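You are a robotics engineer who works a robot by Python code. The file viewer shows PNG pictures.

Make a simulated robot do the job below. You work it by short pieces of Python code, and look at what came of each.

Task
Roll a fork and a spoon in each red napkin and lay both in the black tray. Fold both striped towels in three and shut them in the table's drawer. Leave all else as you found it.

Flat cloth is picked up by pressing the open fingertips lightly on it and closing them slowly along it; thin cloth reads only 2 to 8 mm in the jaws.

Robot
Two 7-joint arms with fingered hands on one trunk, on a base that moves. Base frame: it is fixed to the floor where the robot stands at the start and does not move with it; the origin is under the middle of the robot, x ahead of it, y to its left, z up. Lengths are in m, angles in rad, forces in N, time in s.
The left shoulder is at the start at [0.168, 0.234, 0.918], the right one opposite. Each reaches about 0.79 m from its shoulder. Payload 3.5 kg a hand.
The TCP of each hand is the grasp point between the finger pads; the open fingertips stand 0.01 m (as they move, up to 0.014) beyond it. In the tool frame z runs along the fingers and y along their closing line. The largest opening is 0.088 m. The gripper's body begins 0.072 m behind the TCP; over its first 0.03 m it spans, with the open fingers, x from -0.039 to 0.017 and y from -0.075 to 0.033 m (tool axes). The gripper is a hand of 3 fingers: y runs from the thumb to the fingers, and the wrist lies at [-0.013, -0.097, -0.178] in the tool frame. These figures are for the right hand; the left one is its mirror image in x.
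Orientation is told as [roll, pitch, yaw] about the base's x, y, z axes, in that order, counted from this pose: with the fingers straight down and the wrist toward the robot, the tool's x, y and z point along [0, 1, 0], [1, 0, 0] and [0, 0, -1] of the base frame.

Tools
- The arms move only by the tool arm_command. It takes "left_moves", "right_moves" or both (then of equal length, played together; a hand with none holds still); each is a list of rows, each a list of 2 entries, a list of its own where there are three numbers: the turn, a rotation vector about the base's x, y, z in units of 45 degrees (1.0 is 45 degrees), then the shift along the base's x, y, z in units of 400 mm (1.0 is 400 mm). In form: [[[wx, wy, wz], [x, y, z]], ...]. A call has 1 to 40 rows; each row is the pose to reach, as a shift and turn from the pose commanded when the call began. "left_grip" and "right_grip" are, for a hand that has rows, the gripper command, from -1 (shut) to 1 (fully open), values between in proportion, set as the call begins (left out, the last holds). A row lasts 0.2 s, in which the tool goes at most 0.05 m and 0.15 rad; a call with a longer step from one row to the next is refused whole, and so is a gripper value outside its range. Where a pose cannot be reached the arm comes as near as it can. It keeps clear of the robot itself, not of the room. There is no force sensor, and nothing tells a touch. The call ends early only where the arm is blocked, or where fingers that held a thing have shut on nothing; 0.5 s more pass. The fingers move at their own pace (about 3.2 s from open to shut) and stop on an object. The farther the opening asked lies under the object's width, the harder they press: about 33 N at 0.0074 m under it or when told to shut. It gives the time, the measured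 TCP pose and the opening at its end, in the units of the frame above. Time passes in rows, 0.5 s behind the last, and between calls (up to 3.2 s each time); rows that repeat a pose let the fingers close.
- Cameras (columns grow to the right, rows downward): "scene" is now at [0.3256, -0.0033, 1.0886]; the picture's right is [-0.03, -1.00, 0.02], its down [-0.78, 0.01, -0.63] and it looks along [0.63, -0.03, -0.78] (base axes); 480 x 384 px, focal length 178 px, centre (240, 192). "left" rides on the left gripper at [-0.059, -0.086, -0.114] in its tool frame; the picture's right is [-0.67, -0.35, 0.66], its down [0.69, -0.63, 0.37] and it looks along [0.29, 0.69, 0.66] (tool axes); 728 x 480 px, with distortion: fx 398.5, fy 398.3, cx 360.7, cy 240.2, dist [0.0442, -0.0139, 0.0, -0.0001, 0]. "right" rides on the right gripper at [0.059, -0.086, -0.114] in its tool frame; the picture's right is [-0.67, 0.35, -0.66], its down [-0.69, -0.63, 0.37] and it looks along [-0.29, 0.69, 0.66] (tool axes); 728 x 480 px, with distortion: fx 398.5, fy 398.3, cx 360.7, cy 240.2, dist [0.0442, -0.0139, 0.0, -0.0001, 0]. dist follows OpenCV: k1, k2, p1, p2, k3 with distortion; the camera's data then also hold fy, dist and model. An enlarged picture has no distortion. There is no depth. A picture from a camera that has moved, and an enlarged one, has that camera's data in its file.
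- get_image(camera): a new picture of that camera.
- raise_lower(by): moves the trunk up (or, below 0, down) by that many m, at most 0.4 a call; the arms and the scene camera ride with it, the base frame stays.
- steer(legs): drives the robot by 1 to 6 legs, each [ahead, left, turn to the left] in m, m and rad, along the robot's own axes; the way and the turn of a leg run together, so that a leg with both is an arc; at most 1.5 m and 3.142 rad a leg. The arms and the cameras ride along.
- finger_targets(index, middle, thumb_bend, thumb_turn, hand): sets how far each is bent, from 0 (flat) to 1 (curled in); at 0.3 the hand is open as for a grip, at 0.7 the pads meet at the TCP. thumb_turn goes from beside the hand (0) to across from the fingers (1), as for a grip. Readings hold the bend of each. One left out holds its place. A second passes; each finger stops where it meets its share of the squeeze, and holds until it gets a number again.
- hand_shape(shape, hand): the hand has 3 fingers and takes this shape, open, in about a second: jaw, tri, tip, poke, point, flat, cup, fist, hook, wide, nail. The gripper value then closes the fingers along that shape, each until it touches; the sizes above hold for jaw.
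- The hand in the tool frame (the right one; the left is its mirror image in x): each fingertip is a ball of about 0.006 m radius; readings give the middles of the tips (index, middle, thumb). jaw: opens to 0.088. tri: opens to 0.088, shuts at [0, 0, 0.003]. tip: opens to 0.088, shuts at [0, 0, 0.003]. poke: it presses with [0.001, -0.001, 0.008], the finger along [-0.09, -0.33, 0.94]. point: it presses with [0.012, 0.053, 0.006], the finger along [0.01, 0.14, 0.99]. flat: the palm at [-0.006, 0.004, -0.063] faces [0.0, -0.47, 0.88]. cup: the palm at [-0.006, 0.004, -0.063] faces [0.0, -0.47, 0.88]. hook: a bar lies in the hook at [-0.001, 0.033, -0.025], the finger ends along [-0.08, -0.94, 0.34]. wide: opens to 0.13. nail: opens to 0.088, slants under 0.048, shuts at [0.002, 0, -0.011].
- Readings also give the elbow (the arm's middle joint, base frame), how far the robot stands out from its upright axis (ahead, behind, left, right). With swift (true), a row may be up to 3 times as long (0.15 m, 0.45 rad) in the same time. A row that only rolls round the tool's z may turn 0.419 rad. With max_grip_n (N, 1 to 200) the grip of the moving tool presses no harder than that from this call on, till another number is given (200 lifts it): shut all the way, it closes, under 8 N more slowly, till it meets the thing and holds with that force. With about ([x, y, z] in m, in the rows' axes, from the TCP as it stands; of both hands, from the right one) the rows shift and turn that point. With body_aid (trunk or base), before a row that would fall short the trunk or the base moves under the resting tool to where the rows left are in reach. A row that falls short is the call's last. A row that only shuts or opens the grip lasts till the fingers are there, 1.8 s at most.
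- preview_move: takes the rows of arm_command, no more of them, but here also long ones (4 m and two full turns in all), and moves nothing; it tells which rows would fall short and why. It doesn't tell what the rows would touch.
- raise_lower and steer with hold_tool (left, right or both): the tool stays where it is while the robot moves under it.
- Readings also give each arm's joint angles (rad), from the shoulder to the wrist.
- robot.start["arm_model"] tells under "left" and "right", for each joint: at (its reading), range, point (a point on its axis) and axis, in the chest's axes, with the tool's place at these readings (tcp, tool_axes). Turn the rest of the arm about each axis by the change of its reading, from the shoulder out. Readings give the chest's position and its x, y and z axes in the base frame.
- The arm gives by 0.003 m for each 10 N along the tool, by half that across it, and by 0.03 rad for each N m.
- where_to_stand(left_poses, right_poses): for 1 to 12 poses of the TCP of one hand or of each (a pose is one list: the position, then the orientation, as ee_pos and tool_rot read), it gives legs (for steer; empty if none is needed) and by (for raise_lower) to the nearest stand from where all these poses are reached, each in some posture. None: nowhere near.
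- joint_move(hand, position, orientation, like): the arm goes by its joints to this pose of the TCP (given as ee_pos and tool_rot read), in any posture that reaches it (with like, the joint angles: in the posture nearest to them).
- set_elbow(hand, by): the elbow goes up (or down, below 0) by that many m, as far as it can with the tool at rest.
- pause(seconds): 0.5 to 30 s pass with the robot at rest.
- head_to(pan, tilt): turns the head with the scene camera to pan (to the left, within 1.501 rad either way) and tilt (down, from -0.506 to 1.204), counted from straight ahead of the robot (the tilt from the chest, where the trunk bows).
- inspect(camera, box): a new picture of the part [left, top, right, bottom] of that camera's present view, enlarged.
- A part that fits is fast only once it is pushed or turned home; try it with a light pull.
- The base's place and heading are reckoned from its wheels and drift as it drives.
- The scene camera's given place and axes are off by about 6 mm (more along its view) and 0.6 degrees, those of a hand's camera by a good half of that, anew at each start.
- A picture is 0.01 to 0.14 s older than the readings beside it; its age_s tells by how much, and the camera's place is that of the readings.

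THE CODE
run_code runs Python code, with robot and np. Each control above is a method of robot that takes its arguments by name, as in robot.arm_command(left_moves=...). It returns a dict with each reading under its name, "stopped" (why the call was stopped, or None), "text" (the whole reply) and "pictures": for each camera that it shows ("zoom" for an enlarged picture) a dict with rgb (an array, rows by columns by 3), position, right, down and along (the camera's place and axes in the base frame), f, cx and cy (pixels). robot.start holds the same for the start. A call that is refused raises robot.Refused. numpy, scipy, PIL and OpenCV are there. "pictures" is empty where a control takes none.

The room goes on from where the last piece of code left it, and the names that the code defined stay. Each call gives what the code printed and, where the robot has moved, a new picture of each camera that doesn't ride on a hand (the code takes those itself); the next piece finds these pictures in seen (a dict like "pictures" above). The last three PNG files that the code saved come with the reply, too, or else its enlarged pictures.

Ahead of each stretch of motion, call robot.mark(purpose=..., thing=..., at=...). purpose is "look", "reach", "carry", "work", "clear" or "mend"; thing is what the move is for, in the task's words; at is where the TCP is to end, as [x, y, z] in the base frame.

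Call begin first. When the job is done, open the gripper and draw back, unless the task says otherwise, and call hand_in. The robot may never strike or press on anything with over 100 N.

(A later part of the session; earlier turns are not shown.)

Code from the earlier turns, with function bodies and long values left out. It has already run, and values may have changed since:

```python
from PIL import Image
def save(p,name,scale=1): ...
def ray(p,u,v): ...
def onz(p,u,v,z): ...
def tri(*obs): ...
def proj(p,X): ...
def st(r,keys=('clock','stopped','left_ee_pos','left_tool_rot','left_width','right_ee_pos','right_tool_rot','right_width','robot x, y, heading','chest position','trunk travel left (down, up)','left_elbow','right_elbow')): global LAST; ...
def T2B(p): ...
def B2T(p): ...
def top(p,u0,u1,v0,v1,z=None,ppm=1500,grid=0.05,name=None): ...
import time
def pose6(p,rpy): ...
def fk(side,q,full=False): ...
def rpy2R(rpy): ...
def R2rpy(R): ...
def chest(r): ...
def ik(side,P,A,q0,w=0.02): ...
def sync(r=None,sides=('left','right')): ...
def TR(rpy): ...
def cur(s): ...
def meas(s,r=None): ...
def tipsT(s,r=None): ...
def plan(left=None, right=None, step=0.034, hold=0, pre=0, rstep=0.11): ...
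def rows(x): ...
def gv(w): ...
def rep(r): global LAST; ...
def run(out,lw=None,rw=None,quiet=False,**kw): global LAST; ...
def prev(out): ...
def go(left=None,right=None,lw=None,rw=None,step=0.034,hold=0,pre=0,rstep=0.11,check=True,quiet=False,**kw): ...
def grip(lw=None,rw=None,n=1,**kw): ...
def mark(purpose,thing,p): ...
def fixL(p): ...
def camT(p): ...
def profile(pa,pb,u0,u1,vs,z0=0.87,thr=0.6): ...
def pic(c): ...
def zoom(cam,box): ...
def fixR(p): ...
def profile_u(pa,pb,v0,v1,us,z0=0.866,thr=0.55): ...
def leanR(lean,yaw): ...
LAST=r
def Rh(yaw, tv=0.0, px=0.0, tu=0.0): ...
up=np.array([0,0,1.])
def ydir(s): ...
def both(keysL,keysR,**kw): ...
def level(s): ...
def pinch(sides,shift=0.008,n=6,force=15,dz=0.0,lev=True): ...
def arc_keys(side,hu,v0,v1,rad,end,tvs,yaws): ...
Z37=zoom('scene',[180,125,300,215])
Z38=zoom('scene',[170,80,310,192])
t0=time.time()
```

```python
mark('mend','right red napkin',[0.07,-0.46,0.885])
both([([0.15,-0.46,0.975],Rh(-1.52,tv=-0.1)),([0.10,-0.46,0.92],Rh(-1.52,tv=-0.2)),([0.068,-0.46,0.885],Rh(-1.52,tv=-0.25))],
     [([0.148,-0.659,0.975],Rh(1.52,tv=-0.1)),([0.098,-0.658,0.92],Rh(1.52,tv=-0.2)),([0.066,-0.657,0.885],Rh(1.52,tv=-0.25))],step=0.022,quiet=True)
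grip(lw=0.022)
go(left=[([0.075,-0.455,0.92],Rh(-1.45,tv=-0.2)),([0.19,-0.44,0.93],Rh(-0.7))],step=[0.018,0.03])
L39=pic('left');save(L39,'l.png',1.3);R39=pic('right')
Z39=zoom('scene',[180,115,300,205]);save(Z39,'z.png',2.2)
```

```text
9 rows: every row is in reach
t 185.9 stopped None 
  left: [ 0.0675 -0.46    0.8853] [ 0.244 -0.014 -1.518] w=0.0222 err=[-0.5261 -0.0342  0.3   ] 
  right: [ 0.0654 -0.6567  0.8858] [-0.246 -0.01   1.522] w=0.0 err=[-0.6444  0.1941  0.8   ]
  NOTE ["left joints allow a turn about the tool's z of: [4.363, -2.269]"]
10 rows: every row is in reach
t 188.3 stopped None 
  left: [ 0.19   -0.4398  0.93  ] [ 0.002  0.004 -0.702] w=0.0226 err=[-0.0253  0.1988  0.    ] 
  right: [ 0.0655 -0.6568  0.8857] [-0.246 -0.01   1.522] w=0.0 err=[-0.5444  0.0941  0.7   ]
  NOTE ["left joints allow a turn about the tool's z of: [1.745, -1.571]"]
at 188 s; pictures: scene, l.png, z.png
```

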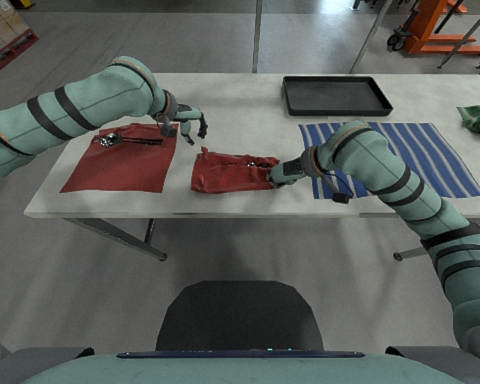

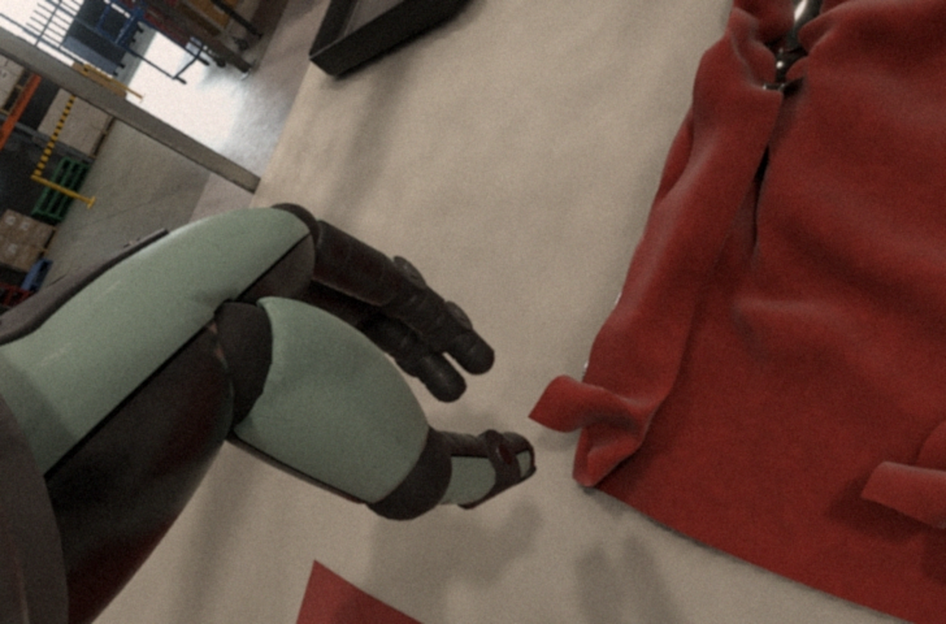

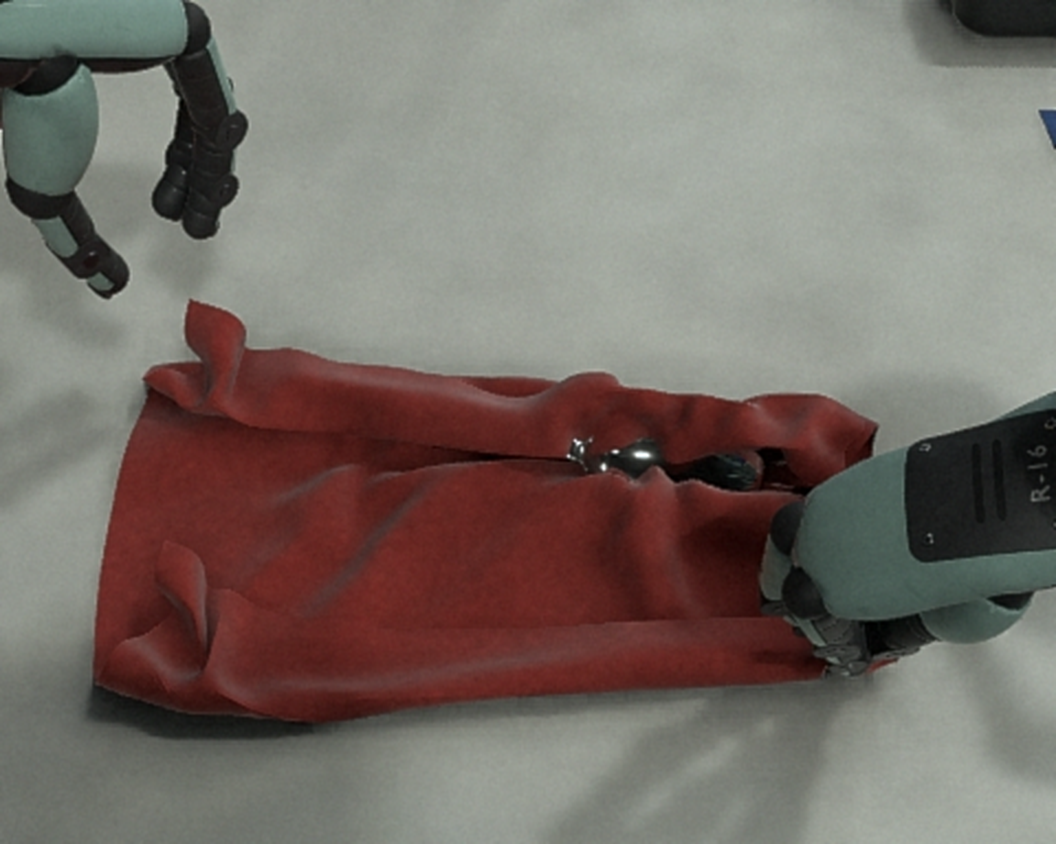

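```python
ZL39=zoom('left',[390,170,560,380]);save(ZL39,'l.png',1.8)
l39=fixL(L39)
print(B2T(onz(l39,617/1.3,300/1.3,0.866)),B2T(onz(l39,585/1.3,370/1.3,0.866)))
top(fixL(ZL39),0.14,0.26,-0.56,-0.40,ppm=5000,z=0.866,grid=0.01,name='a.png');
```

```text
[ 0.1926 -0.4991  0.866 ] [ 0.1994 -0.4686  0.866 ]
at 188 s; pictures: l.png, a.png
```

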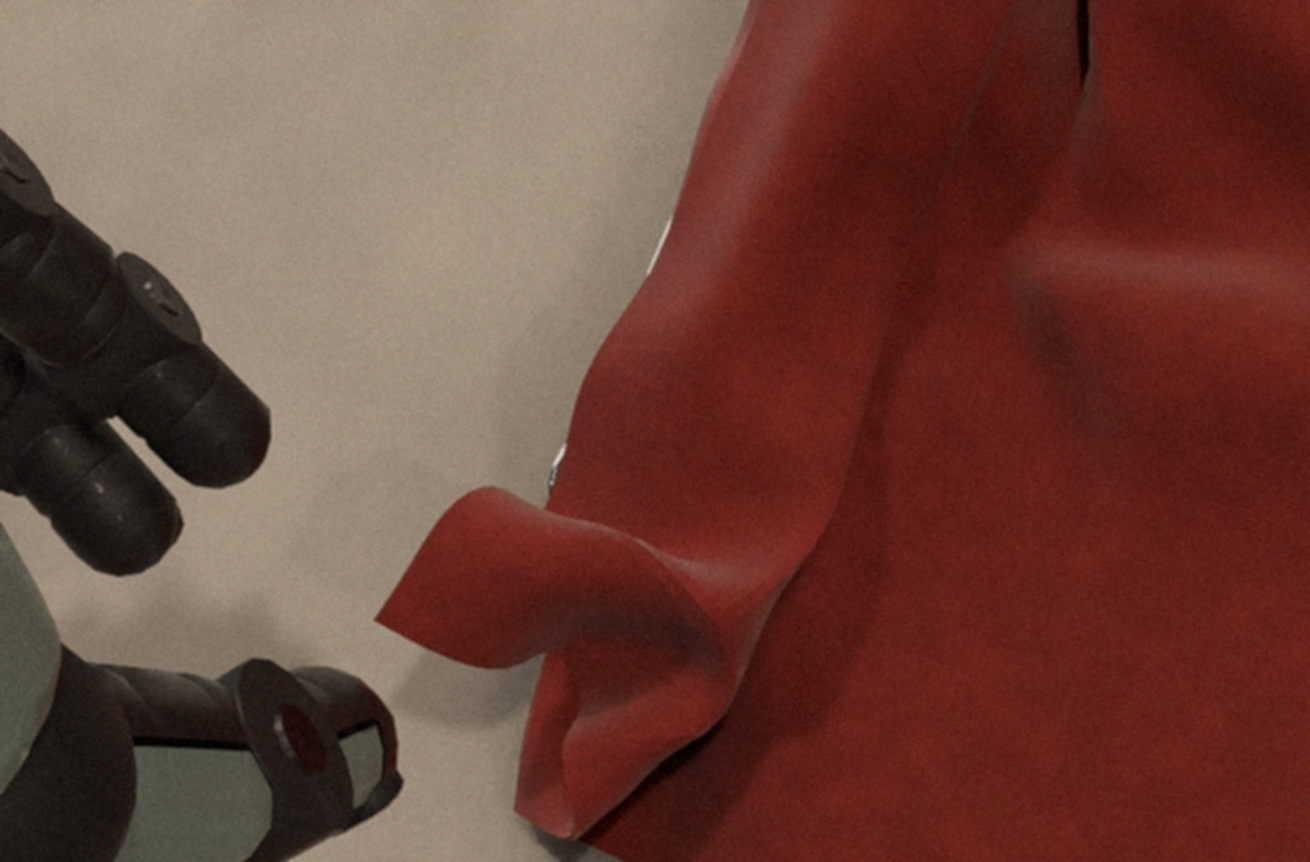

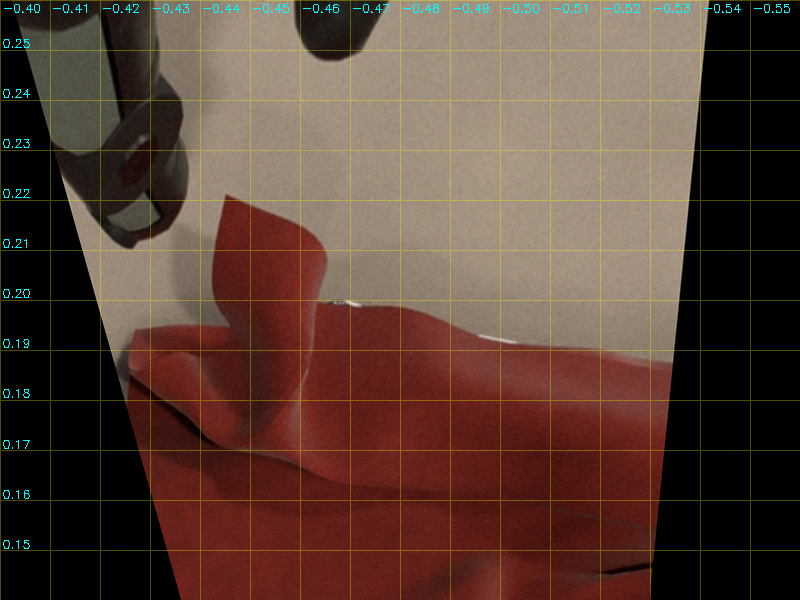

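```python
A=Rh(-1.5,tv=0.0)
mark('mend','right red napkin',[0.172,-0.478,0.879])
go(left=[([0.225,-0.474,0.905],A),([0.222,-0.478,0.880],A),([0.198,-0.478,0.879],A),([0.17,-0.478,0.879],A)],lw=0,step=[0.02,0.01,0.01,0.01],max_grip_n=30)
L40=pic('left');save(L40,'l.png',1.3)
Z40=zoom('scene',[180,125,260,189]);save(Z40,'z.png',2.2)
save(pic('right'),'r.png',1.3)
```

```text
16 rows: every row is in reach
t 192.1 stopped None 
  left: [ 0.1696 -0.4783  0.8793] [ 0.    -0.004 -1.501] w=0.0 err=[-0.3178 -0.3572  0.3   ] 
  right: [ 0.0653 -0.6568  0.8858] [-0.246 -0.01   1.522] w=0.0 err=[-0.7444  0.0941  0.8   ]
  NOTE ["left joints allow a turn about the tool's z of: [1.222, -2.269]"]
at 194 s; pictures: scene, l.png, z.png, r.png
```

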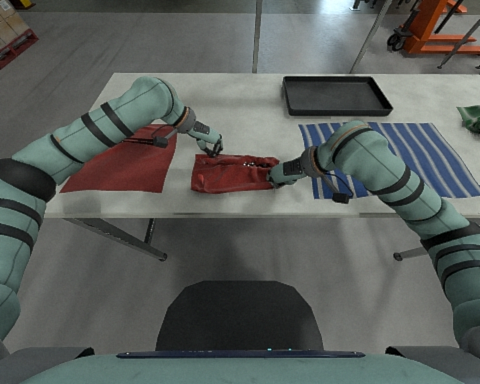

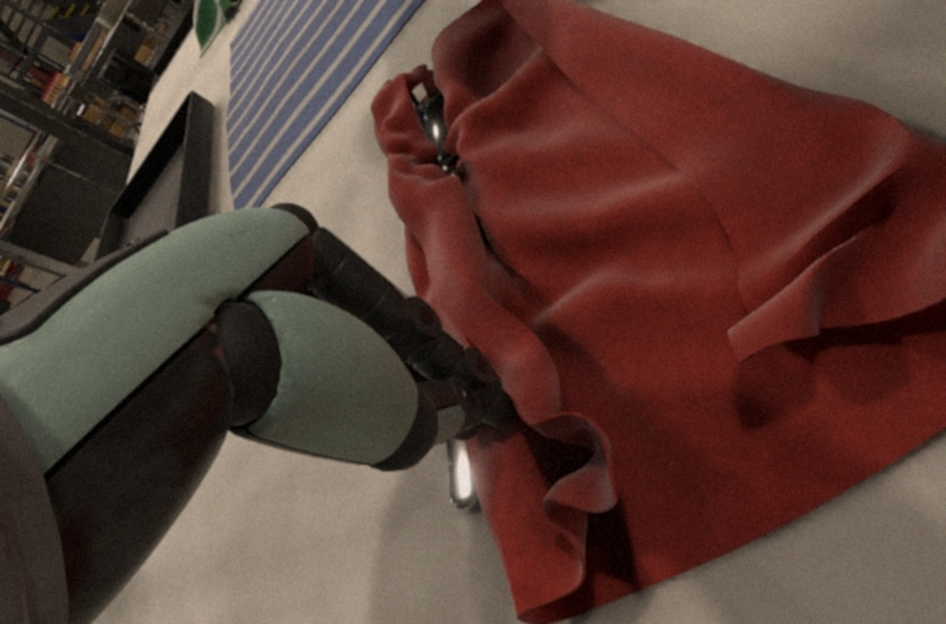

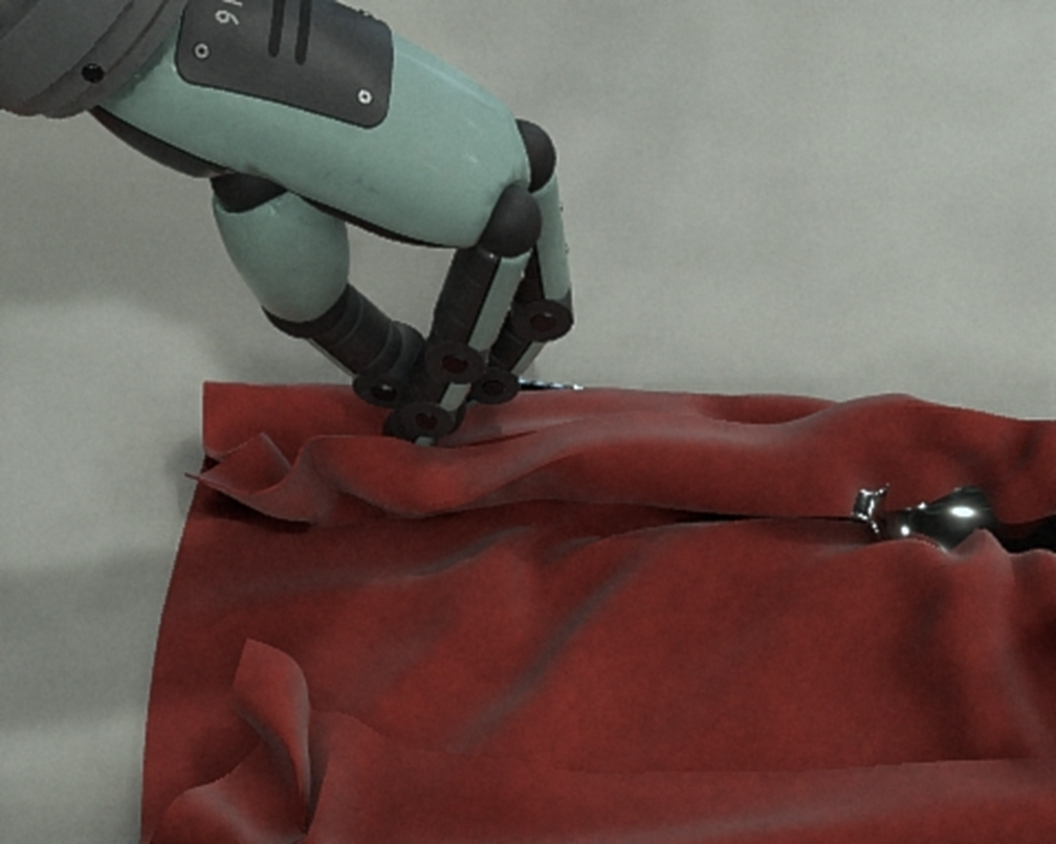

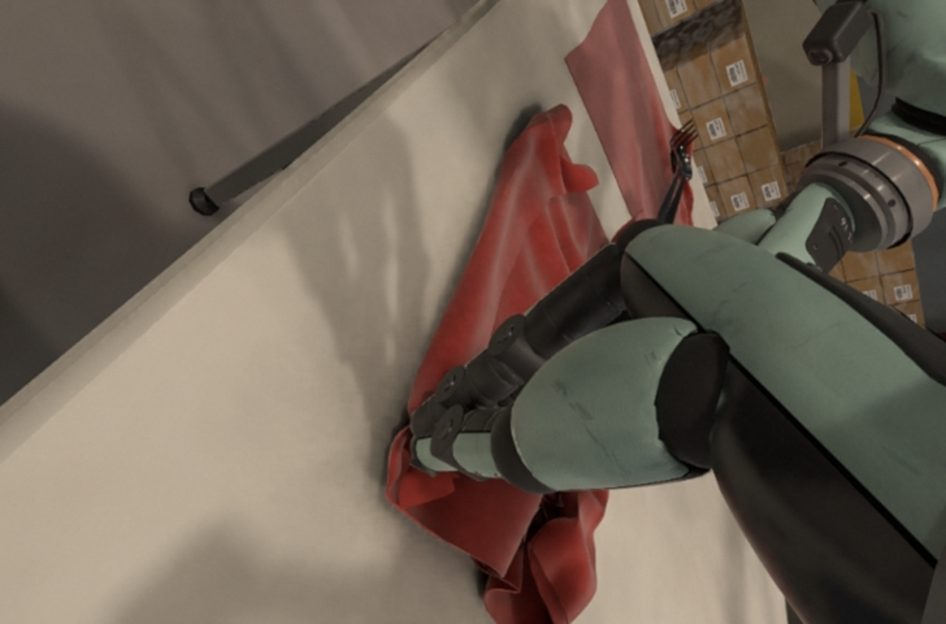

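```python
l40=fixL(L40)
e=B2T(onz(l40,463/1.3,508/1.3,0.866));m=B2T(onz(l40,459/1.3,450/1.3,0.865));print(e,m)
print('far edge',B2T(onz(Z40,550/2.2,381/2.2,0.866)),LAST['left_fingertips'])
top(l40,0.14,0.24,-0.54,-0.42,ppm=6000,z=0.865,grid=0.01,name='a.png');
```

```text
[ 0.1956 -0.4628  0.866 ] [ 0.1908 -0.4807  0.865 ]
far edge [ 0.1903 -0.503   0.866 ] [[-0.0051, -0.0036, 0.0012], [0.0091, 0.0029, 0.0029], [0.0018, 0.0022, -0.0001]]
at 194 s; pictures: a.png
```

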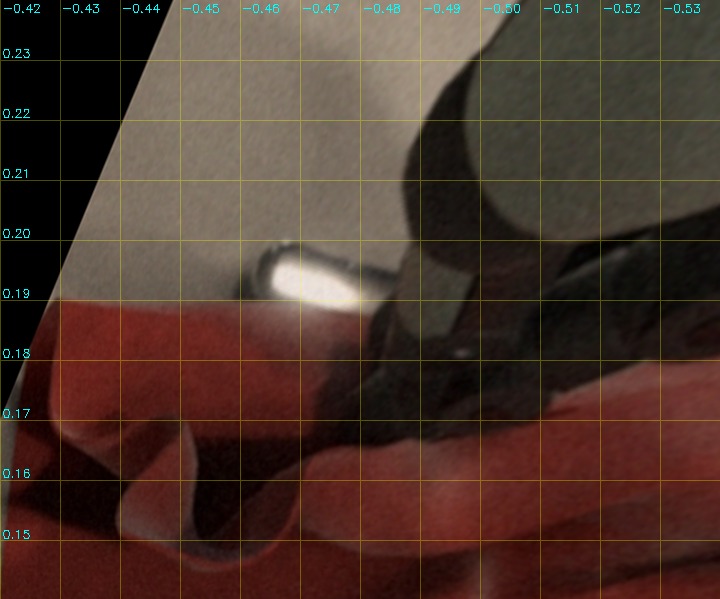

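```python
A=Rh(-1.5)
mark('mend','fork and spoon',[0.1945,-0.473,0.872])
go(left=[([0.176,-0.477,0.895],A),([0.20,-0.473,0.905],A)],step=0.018,quiet=True)
r=robot.hand_shape(shape='poke',hand='left');LAST=r;print(r['left_fingertips'],r['left_bend'],meas('left'))
go(left=[([0.199,-0.473,0.884],A),([0.1945,-0.473,0.8775],A)],step=[0.012,0.004])
print(tipsT('left'))
save(pic('left'),'l.png',1.3)
save(zoom('scene',[180,125,260,189]),'z.png',2.2)
```

```text
3 rows: every row is in reach
[[-0.0009, 0.006, 0.0042], [0.0082, -0.0026, -0.0376], [-0.0097, 0.0014, -0.0332]] [0.65, 0.91, 1.0, 0.93] (array([ 0.1994, -0.4733,  0.905 ]), array([-0.002, -0.004, -1.502]))
4 rows: every row is in reach
t 197.7 stopped None 
  left: [ 0.1947 -0.4731  0.8776] [ 0.    -0.004 -1.501] w=0.0 err=[ 0.2177 -0.0355  0.1   ] 
  right: [ 0.0654 -0.6568  0.8858] [-0.246 -0.01   1.522] w=0.0 err=[-0.6444  0.0941  0.8   ]
  NOTE ["left joints allow a turn about the tool's z of: [1.222, -2.269]"]
[[ 0.193  -0.4745  0.8751]
 [ 0.2028 -0.4692  0.9165]
 [ 0.189  -0.4704  0.9127]]
at 198 s; pictures: scene, l.png, z.png
```

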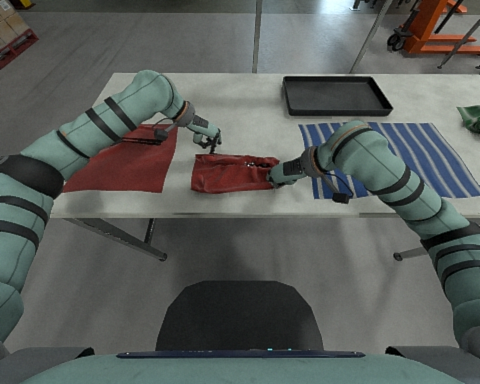

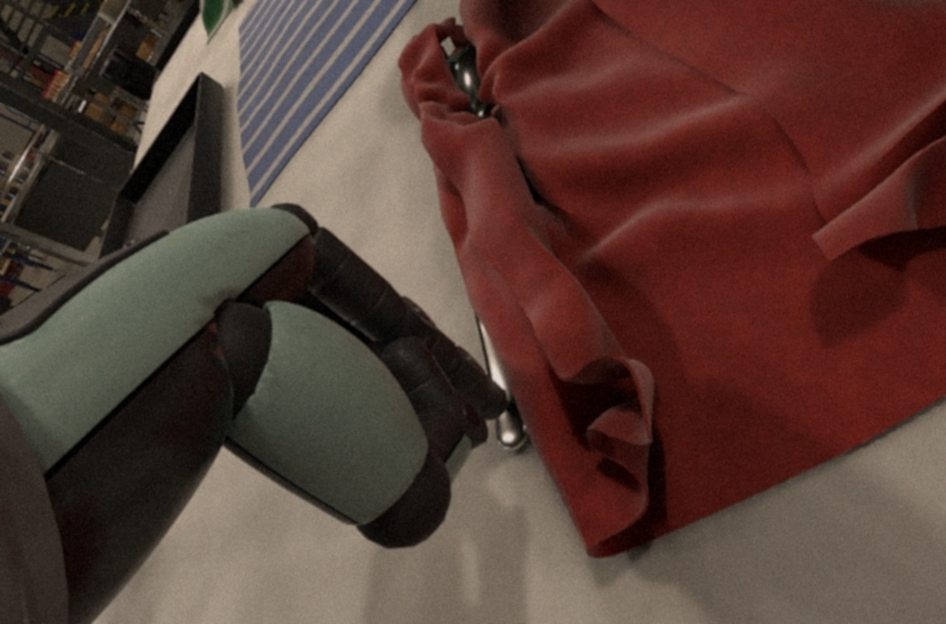

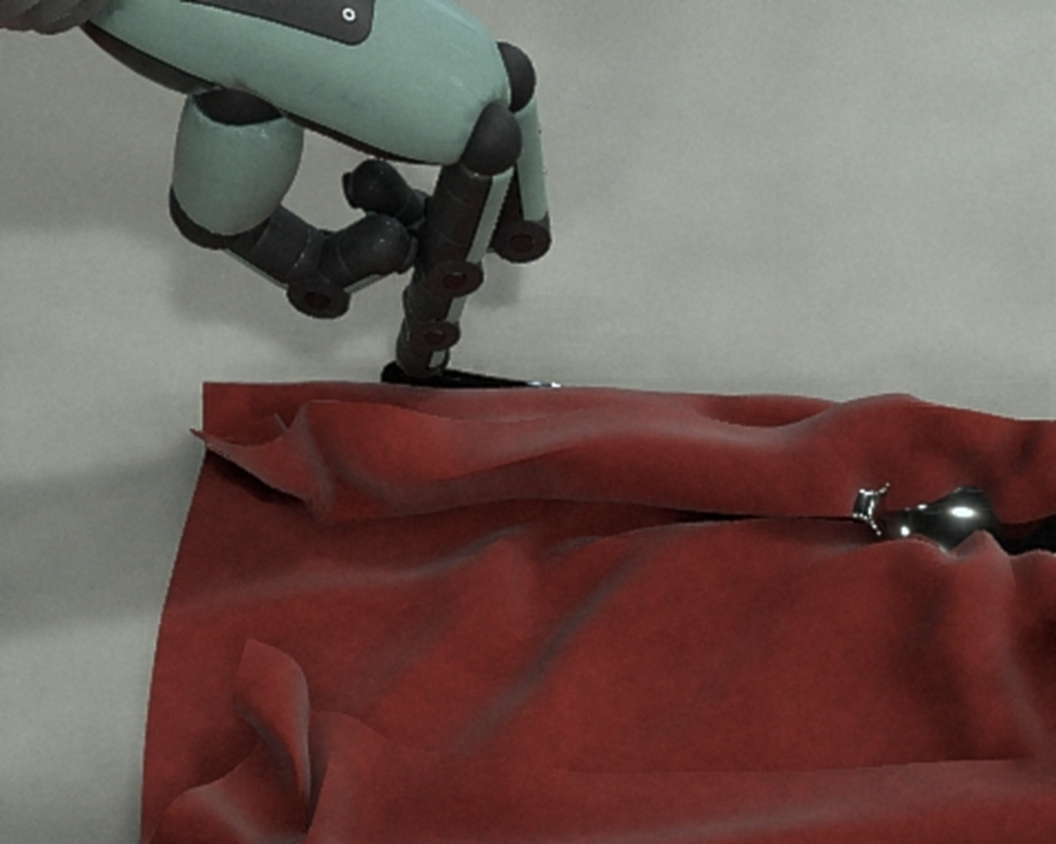

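```python
mark('mend','fork and spoon',[0.1935,-0.473,0.868])
go(left=[([0.1935,-0.473,0.868],A)],step=0.003)
print(tipsT('left'),LAST['left_bend'])
mark('mend','right red napkin',[0.125,-0.76,0.895])
go(right=[([0.09,-0.70,0.895],Rh(1.45,tv=-0.1)),([0.125,-0.745,0.895],Rh(1.4,tu=0.2))],step=0.012,rw=0,max_grip_n=30)
print(tipsT('left'))
save(pic('left'),'l.png',1.3)
save(zoom('scene',[185,115,325,215]),'z.png',2.2)
```

```text
4 rows: every row is in reach
t 199.1 stopped None 
  left: [ 0.1931 -0.4737  0.8718] [ 0.    -0.005 -1.501] w=0.0 err=[-0.2889 -0.7208  3.8   ] 
  right: [ 0.0649 -0.6572  0.886 ] [-0.246 -0.01   1.522] w=0.0 err=[-1.0444 -0.3059  1.    ]
  NOTE ["left joints allow a turn about the tool's z of: [1.396, -2.269]"]
[[ 0.1914 -0.4742  0.8692]
 [ 0.2012 -0.4698  0.9107]
 [ 0.1874 -0.471   0.9069]] [0.71, 0.93, 1.0, 1.0]
9 rows: every row is in reach
t 202.3 stopped None 
  left: [ 0.193  -0.4737  0.8713] [-0.002 -0.005 -1.501] w=0.0 err=[-0.3889 -0.7208  3.3   ] 
  right: [ 0.1244 -0.7444  0.8948] [ 0.033 -0.202  1.398] w=0.0 err=[-0.6524  0.5428 -0.2   ]
  NOTE ["right joints allow a turn about the tool's z of: [2.269, -1.047]"]
[[ 0.1906 -0.4739  0.8696]
 [ 0.2012 -0.4698  0.9102]
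 [ 0.1883 -0.4711  0.9053]]
at 203 s; pictures: scene, l.png, z.png
```

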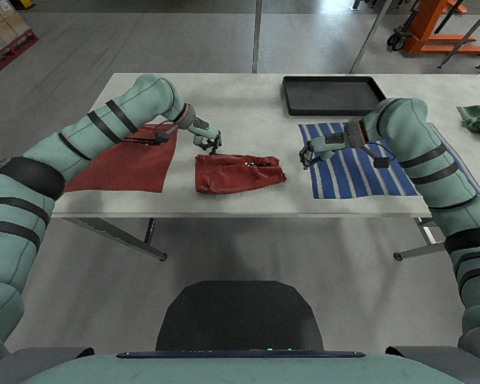

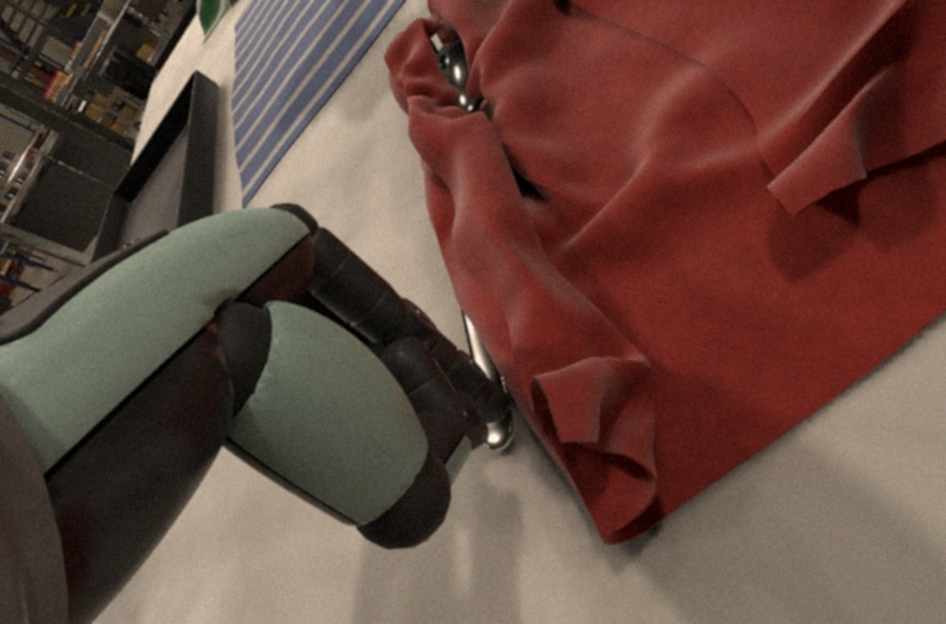

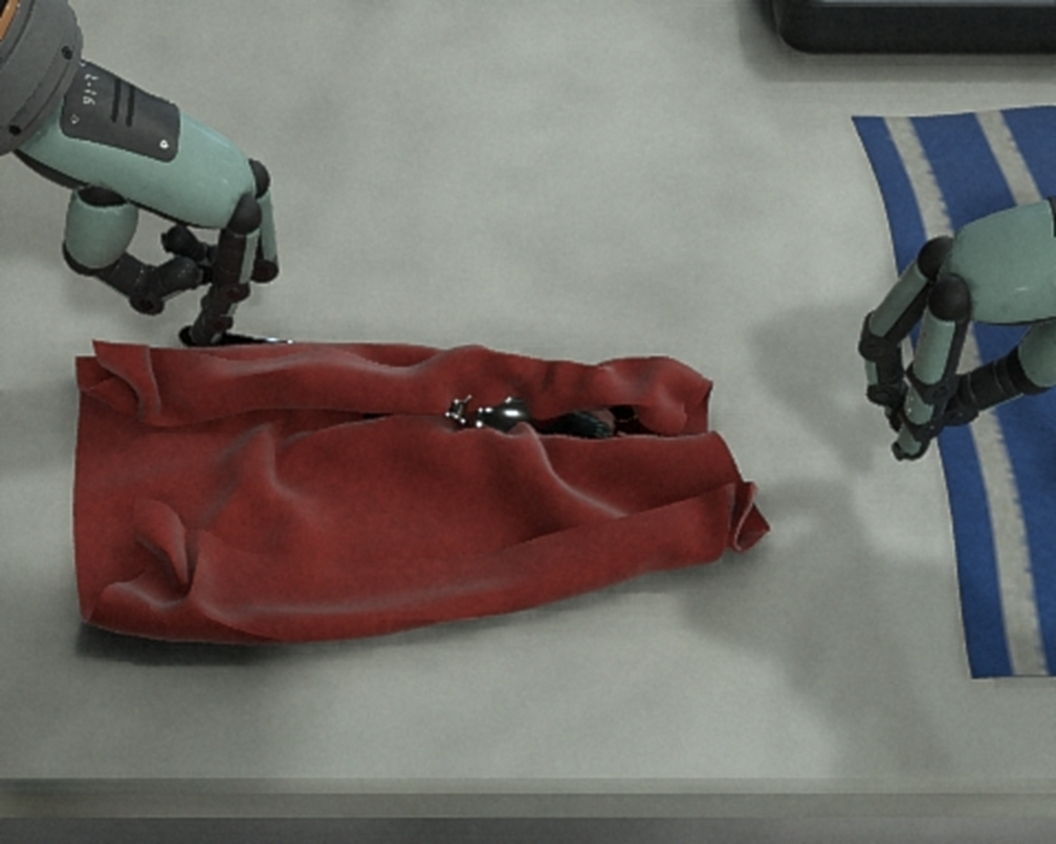

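```python
Z41=zoom('scene',[235,135,305,200]);save(Z41,'z.png',2.2)
R41=pic('right');save(R41,'r.png',1.3)
a=top(Z41,0.03,0.22,-0.73,-0.54,ppm=3000,z=0.868,grid=0.01);b=top(fixR(R41),0.03,0.22,-0.73,-0.54,ppm=3000,z=0.868,grid=0.01)
Image.fromarray(np.hstack([a,b])).save('a.png')
```

```text
at 206 s; pictures: z.png, r.png, a.png
```

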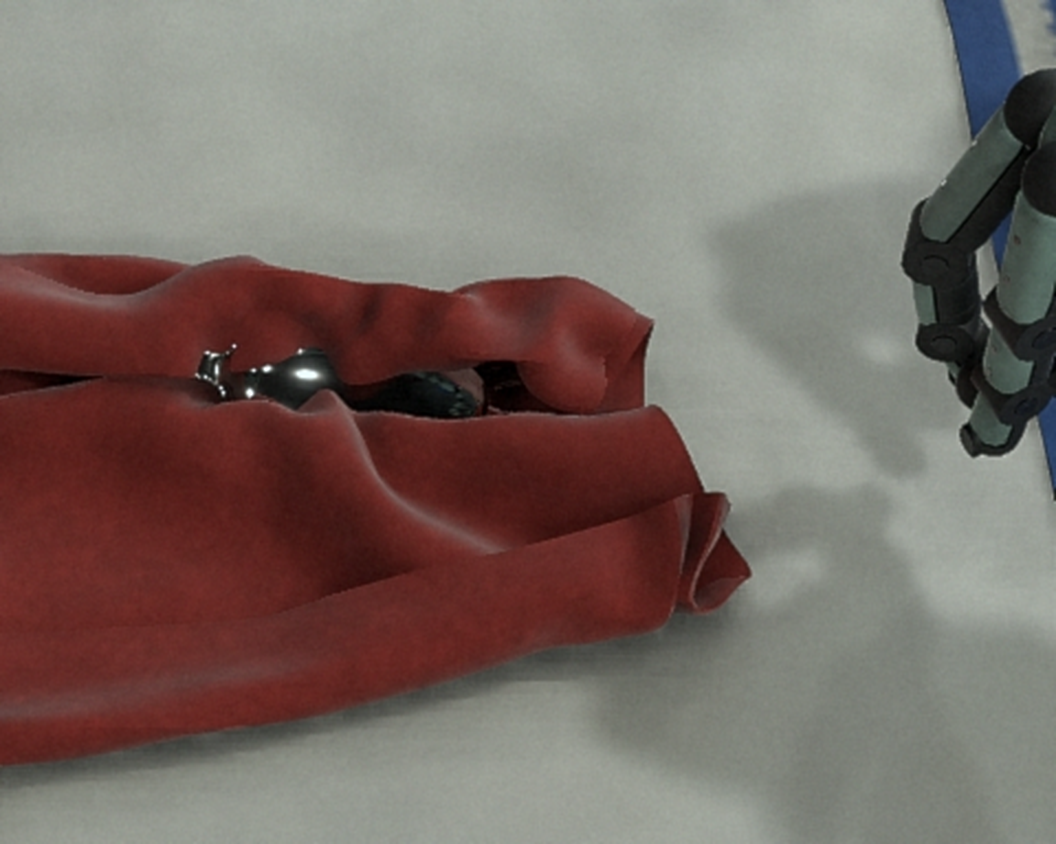

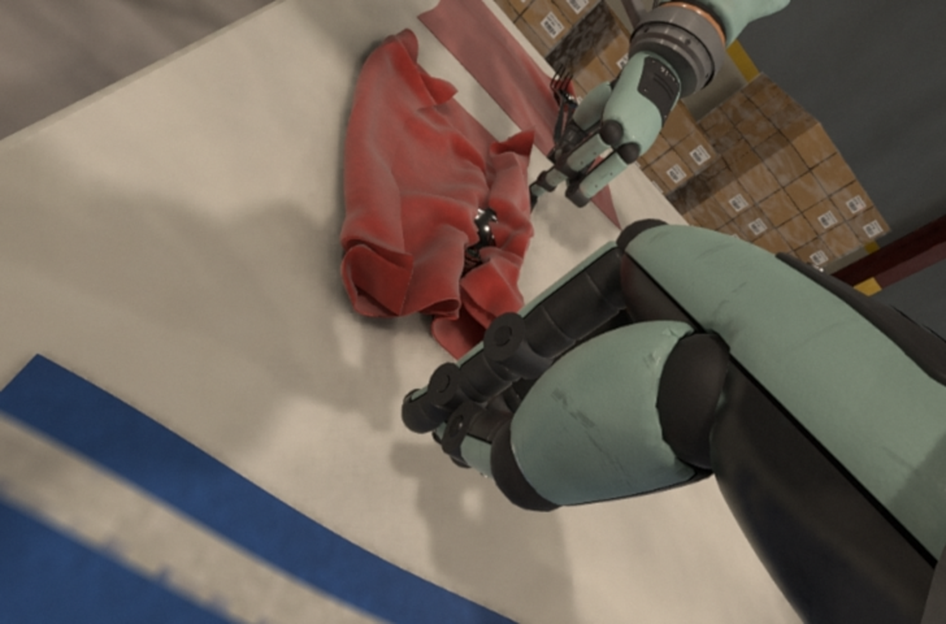

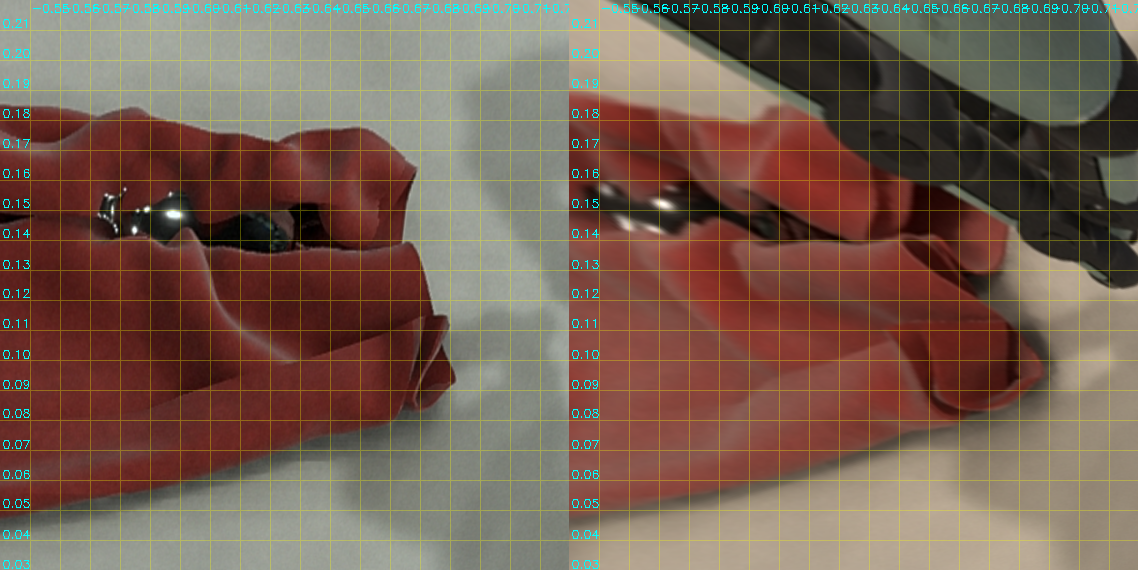

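```python
gr=np.array([0.098,-0.654,0.869]);AR=Rh(0.3,px=-0.02)
mark('mend','right red napkin',gr)
go(right=[([0.10,-0.69,0.915],Rh(0.7)),(gr+0.03*up,AR),(gr,AR)],rw=0.052,step=[0.02,0.02,0.009],max_grip_n=20)
print(tipsT('right'))
pinch(['right'],shift=0.0,n=10,force=20)
go(right=[([0.11,-0.675,0.885],Rh(0.4,tu=0.1)),([0.125,-0.705,0.888],Rh(0.5,tu=0.2))],step=0.008)
print(LAST['right_fingertips'],tipsT('left')[0])
save(pic('left'),'l.png',1.3);save(pic('right'),'r.png',1.3)
save(zoom('scene',[185,115,325,215]),'z.png',2.2)
```

```text
14 rows: every row is in reach
t 209.4 stopped None 
  left: [ 0.1915 -0.4731  0.8716] [ 0.    -0.005 -1.502] w=0.0 err=[-1.9889 -0.3208  3.6   ] 
  right: [ 0.0968 -0.6528  0.8778] [-0.005 -0.056  0.297] w=0.053 err=[-1.2888  1.042   8.8   ]
  NOTE ["right joints allow a turn about the tool's z of: [0.698, -2.967]"]
[[ 0.1265 -0.6392  0.8765]
 [ 0.1313 -0.6518  0.8767]
 [ 0.0653 -0.663   0.8731]]
t 212.2 stopped None 
  left: [ 0.1923 -0.4734  0.8724] [ 0.    -0.007 -1.503] w=0.0 err=[-1.1889 -0.5208  4.4   ] 
  right: [ 0.0976 -0.6526  0.8744] [ 0.    -0.003  0.295] w=0.0101 err=[-0.5888  1.342   5.4   ]
  NOTE ["right joints allow a turn about the tool's z of: [0.698, -2.618]"]
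right [[0.0043, 0.0342, 0.0024], [-0.009, 0.0002, 0.0047], [0.0001, -0.0086, 0.0032]] [0.45, 0.71, 0.7, 1.0]
8 rows: every row is in reach
t 214.5 stopped None 
  left: [ 0.193  -0.4731  0.8687] [-0.002 -0.003 -1.502] w=0.0 err=[-0.4889 -0.1208  0.7   ] 
  right: [ 0.1246 -0.7039  0.8887] [ 0.173 -0.099  0.491] w=0.0 err=[-0.5625  1.007   0.7   ]
  NOTE ["right joints allow a turn about the tool's z of: [1.222, -2.269]"]
[[0.0059, 0.024, 0.0033], [-0.0074, -0.0088, -0.0006], [0.0013, 0.0156, -0.0029]] [ 0.1889 -0.4657  0.8694]
at 216 s; pictures: scene, l.png, r.png, z.png
```

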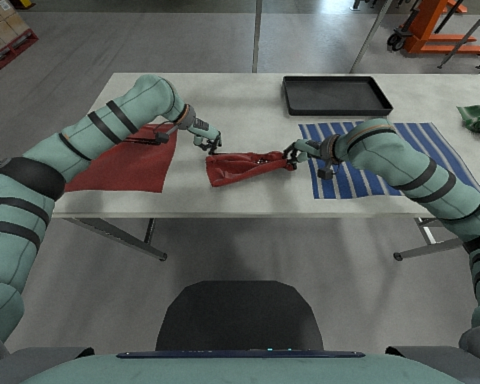

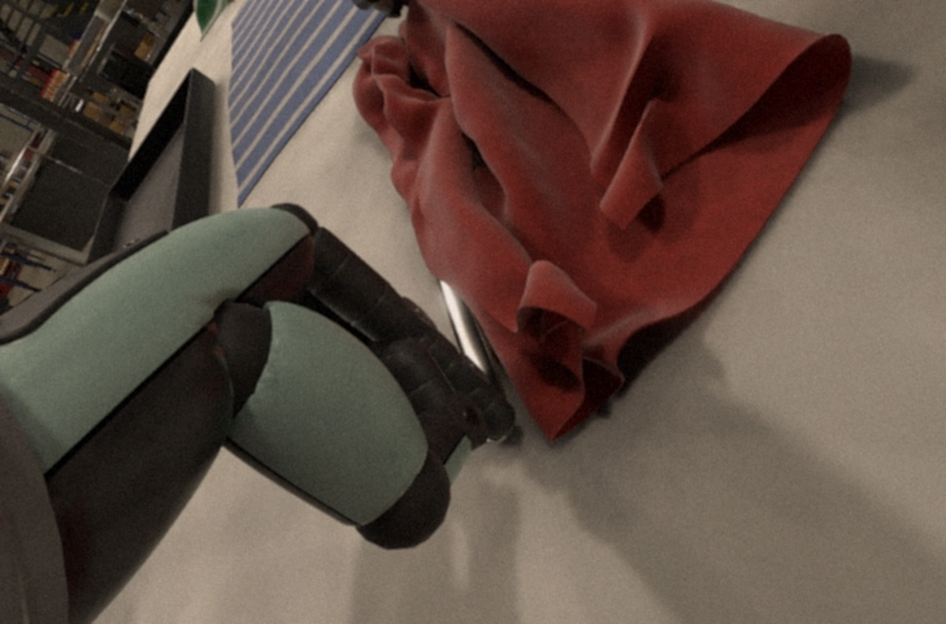

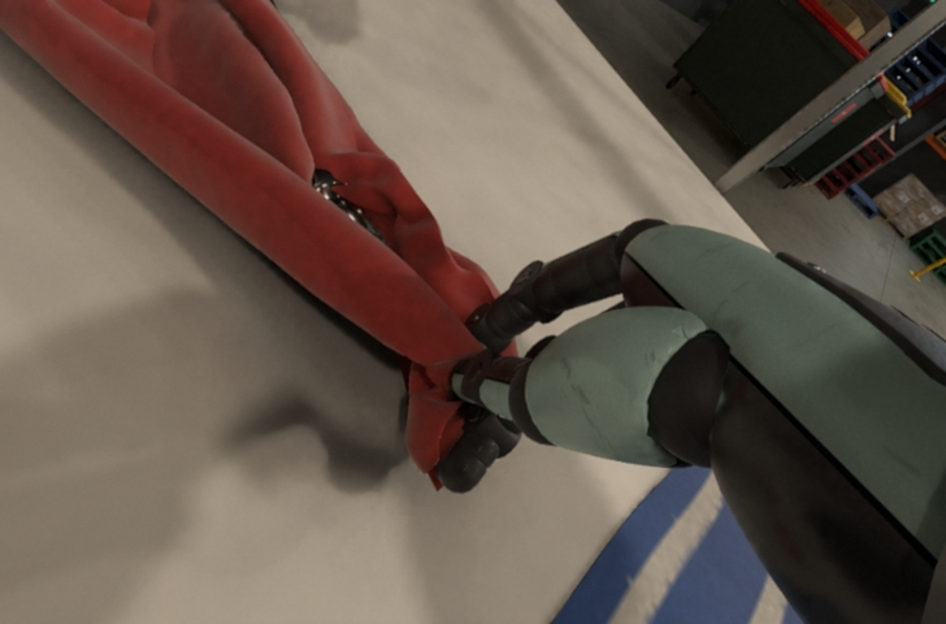

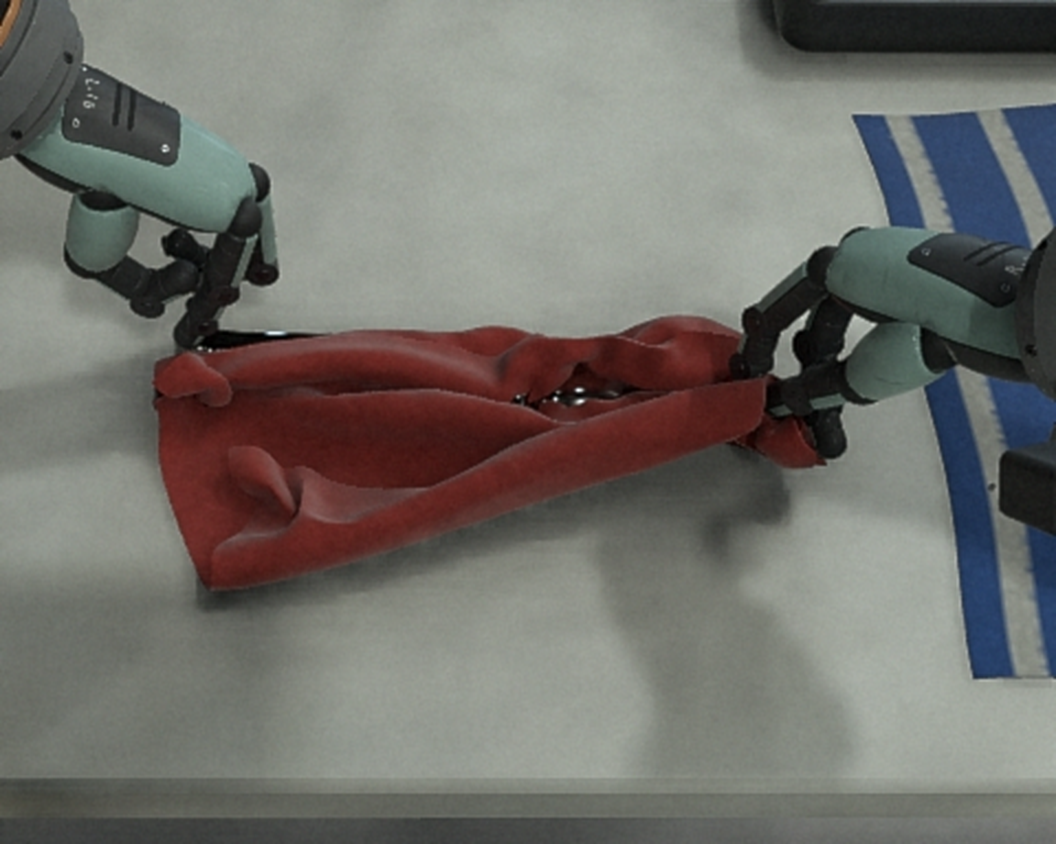

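```python
L42=pic('left');l42=fixL(L42)
top(l42,0.14,0.24,-0.56,-0.42,ppm=6000,z=0.864,grid=0.01,name='a.png');
Z42=zoom('scene',[190,135,260,180]);top(Z42,0.14,0.24,-0.56,-0.42,ppm=6000,z=0.864,grid=0.01,name='b.png');
print(LAST['left_bend'],LAST['left_fingertips'])
```

```text
[0.75, 0.93, 1.0, 1.0] [[-0.0036, -0.0076, -0.0007], [0.0083, -0.0031, -0.0389], [-0.0046, -0.0027, -0.034]]
at 217 s; pictures: a.png, b.png
```

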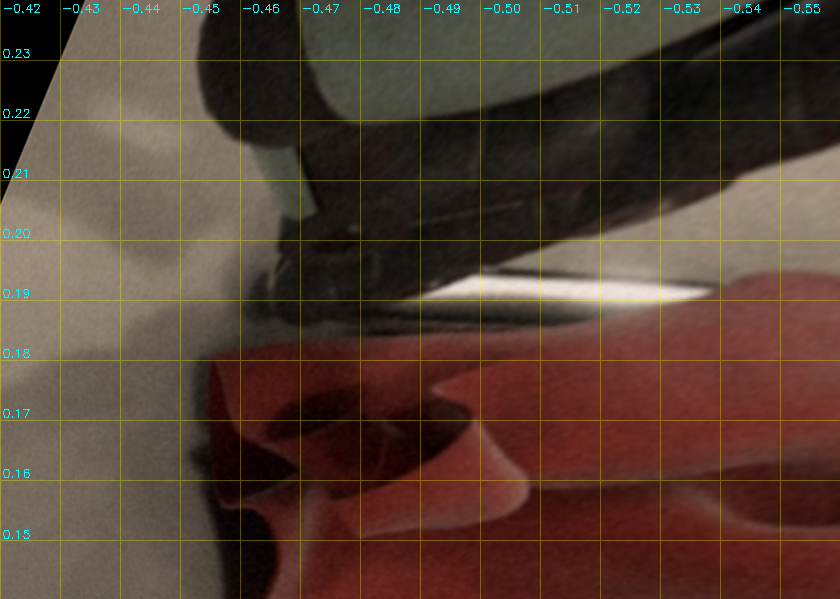

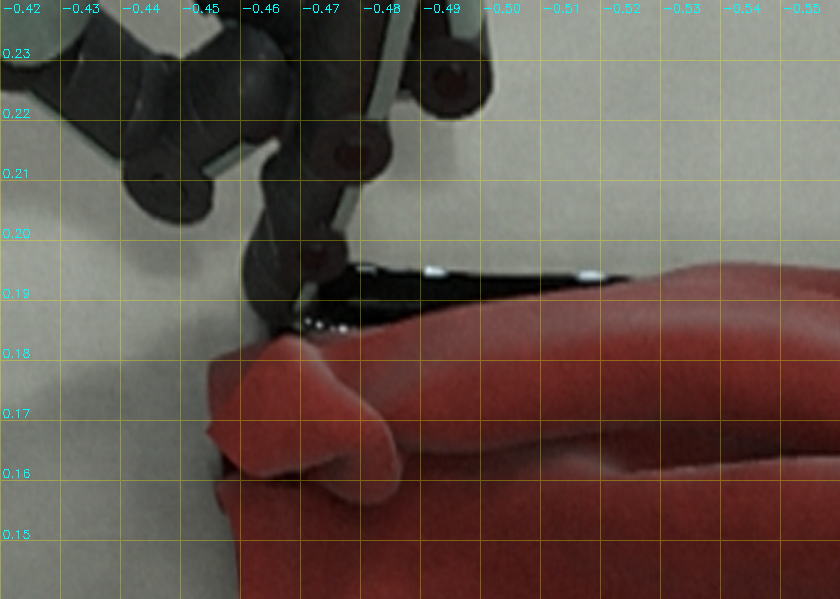

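```python
A=Rh(-1.55,px=-0.3)
mark('mend','fork and spoon',[0.1915,-0.492,0.866])
go(left=[([0.195,-0.478,0.886],Rh(-1.52,px=-0.15)),([0.194,-0.492,0.886],A),([0.1918,-0.492,0.877],A),([0.1918,-0.492,0.8655],A)],step=[0.01,0.01,0.005,0.004])
print(tipsT('left')[0],LAST['left_bend'])
mark('mend','right red napkin',[0.14,-0.745,0.89])
go(right=[([0.14,-0.745,0.89],Rh(0.5,tu=0.2))],step=0.006)
print(LAST['right_fingertips'],tipsT('left')[0],LAST['left_bend'])
save(pic('left'),'l.png',1.3);save(pic('right'),'r.png',1.3)
save(zoom('scene',[185,115,325,215]),'z.png',2.2)
```

```text
9 rows: every row is in reach
t 219.0 stopped None 
  left: [ 0.1915 -0.4924  0.8716] [-0.002 -0.307 -1.551] w=0.0 err=[-0.2803 -0.4512  6.1   ] 
  right: [ 0.1243 -0.7041  0.8881] [ 0.175 -0.098  0.489] w=0.0 err=[-0.7625  0.807   0.1   ]
  NOTE ["left joints allow a turn about the tool's z of: [3.665, -2.443]"]
[ 0.1892 -0.4944  0.8693] [0.71, 0.93, 1.0, 1.0]
8 rows: every row is in reach
t 221.1 stopped None 
  left: [ 0.1916 -0.4923  0.8716] [-0.002 -0.307 -1.551] w=0.0 err=[-0.1803 -0.3512  6.1   ] 
  right: [ 0.1388 -0.7435  0.8901] [ 0.174 -0.098  0.491] w=0.0 err=[-1.3533  1.3216  0.1   ]
  NOTE ["right joints allow a turn about the tool's z of: [1.396, -1.92]"]
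[[0.006, 0.0232, 0.003], [-0.0074, -0.0088, -0.0006], [0.0013, 0.0156, -0.0029]] [ 0.1893 -0.4944  0.8693] [0.7, 0.93, 1.0, 1.0]
at 222 s; pictures: scene, l.png, r.png, z.png
```

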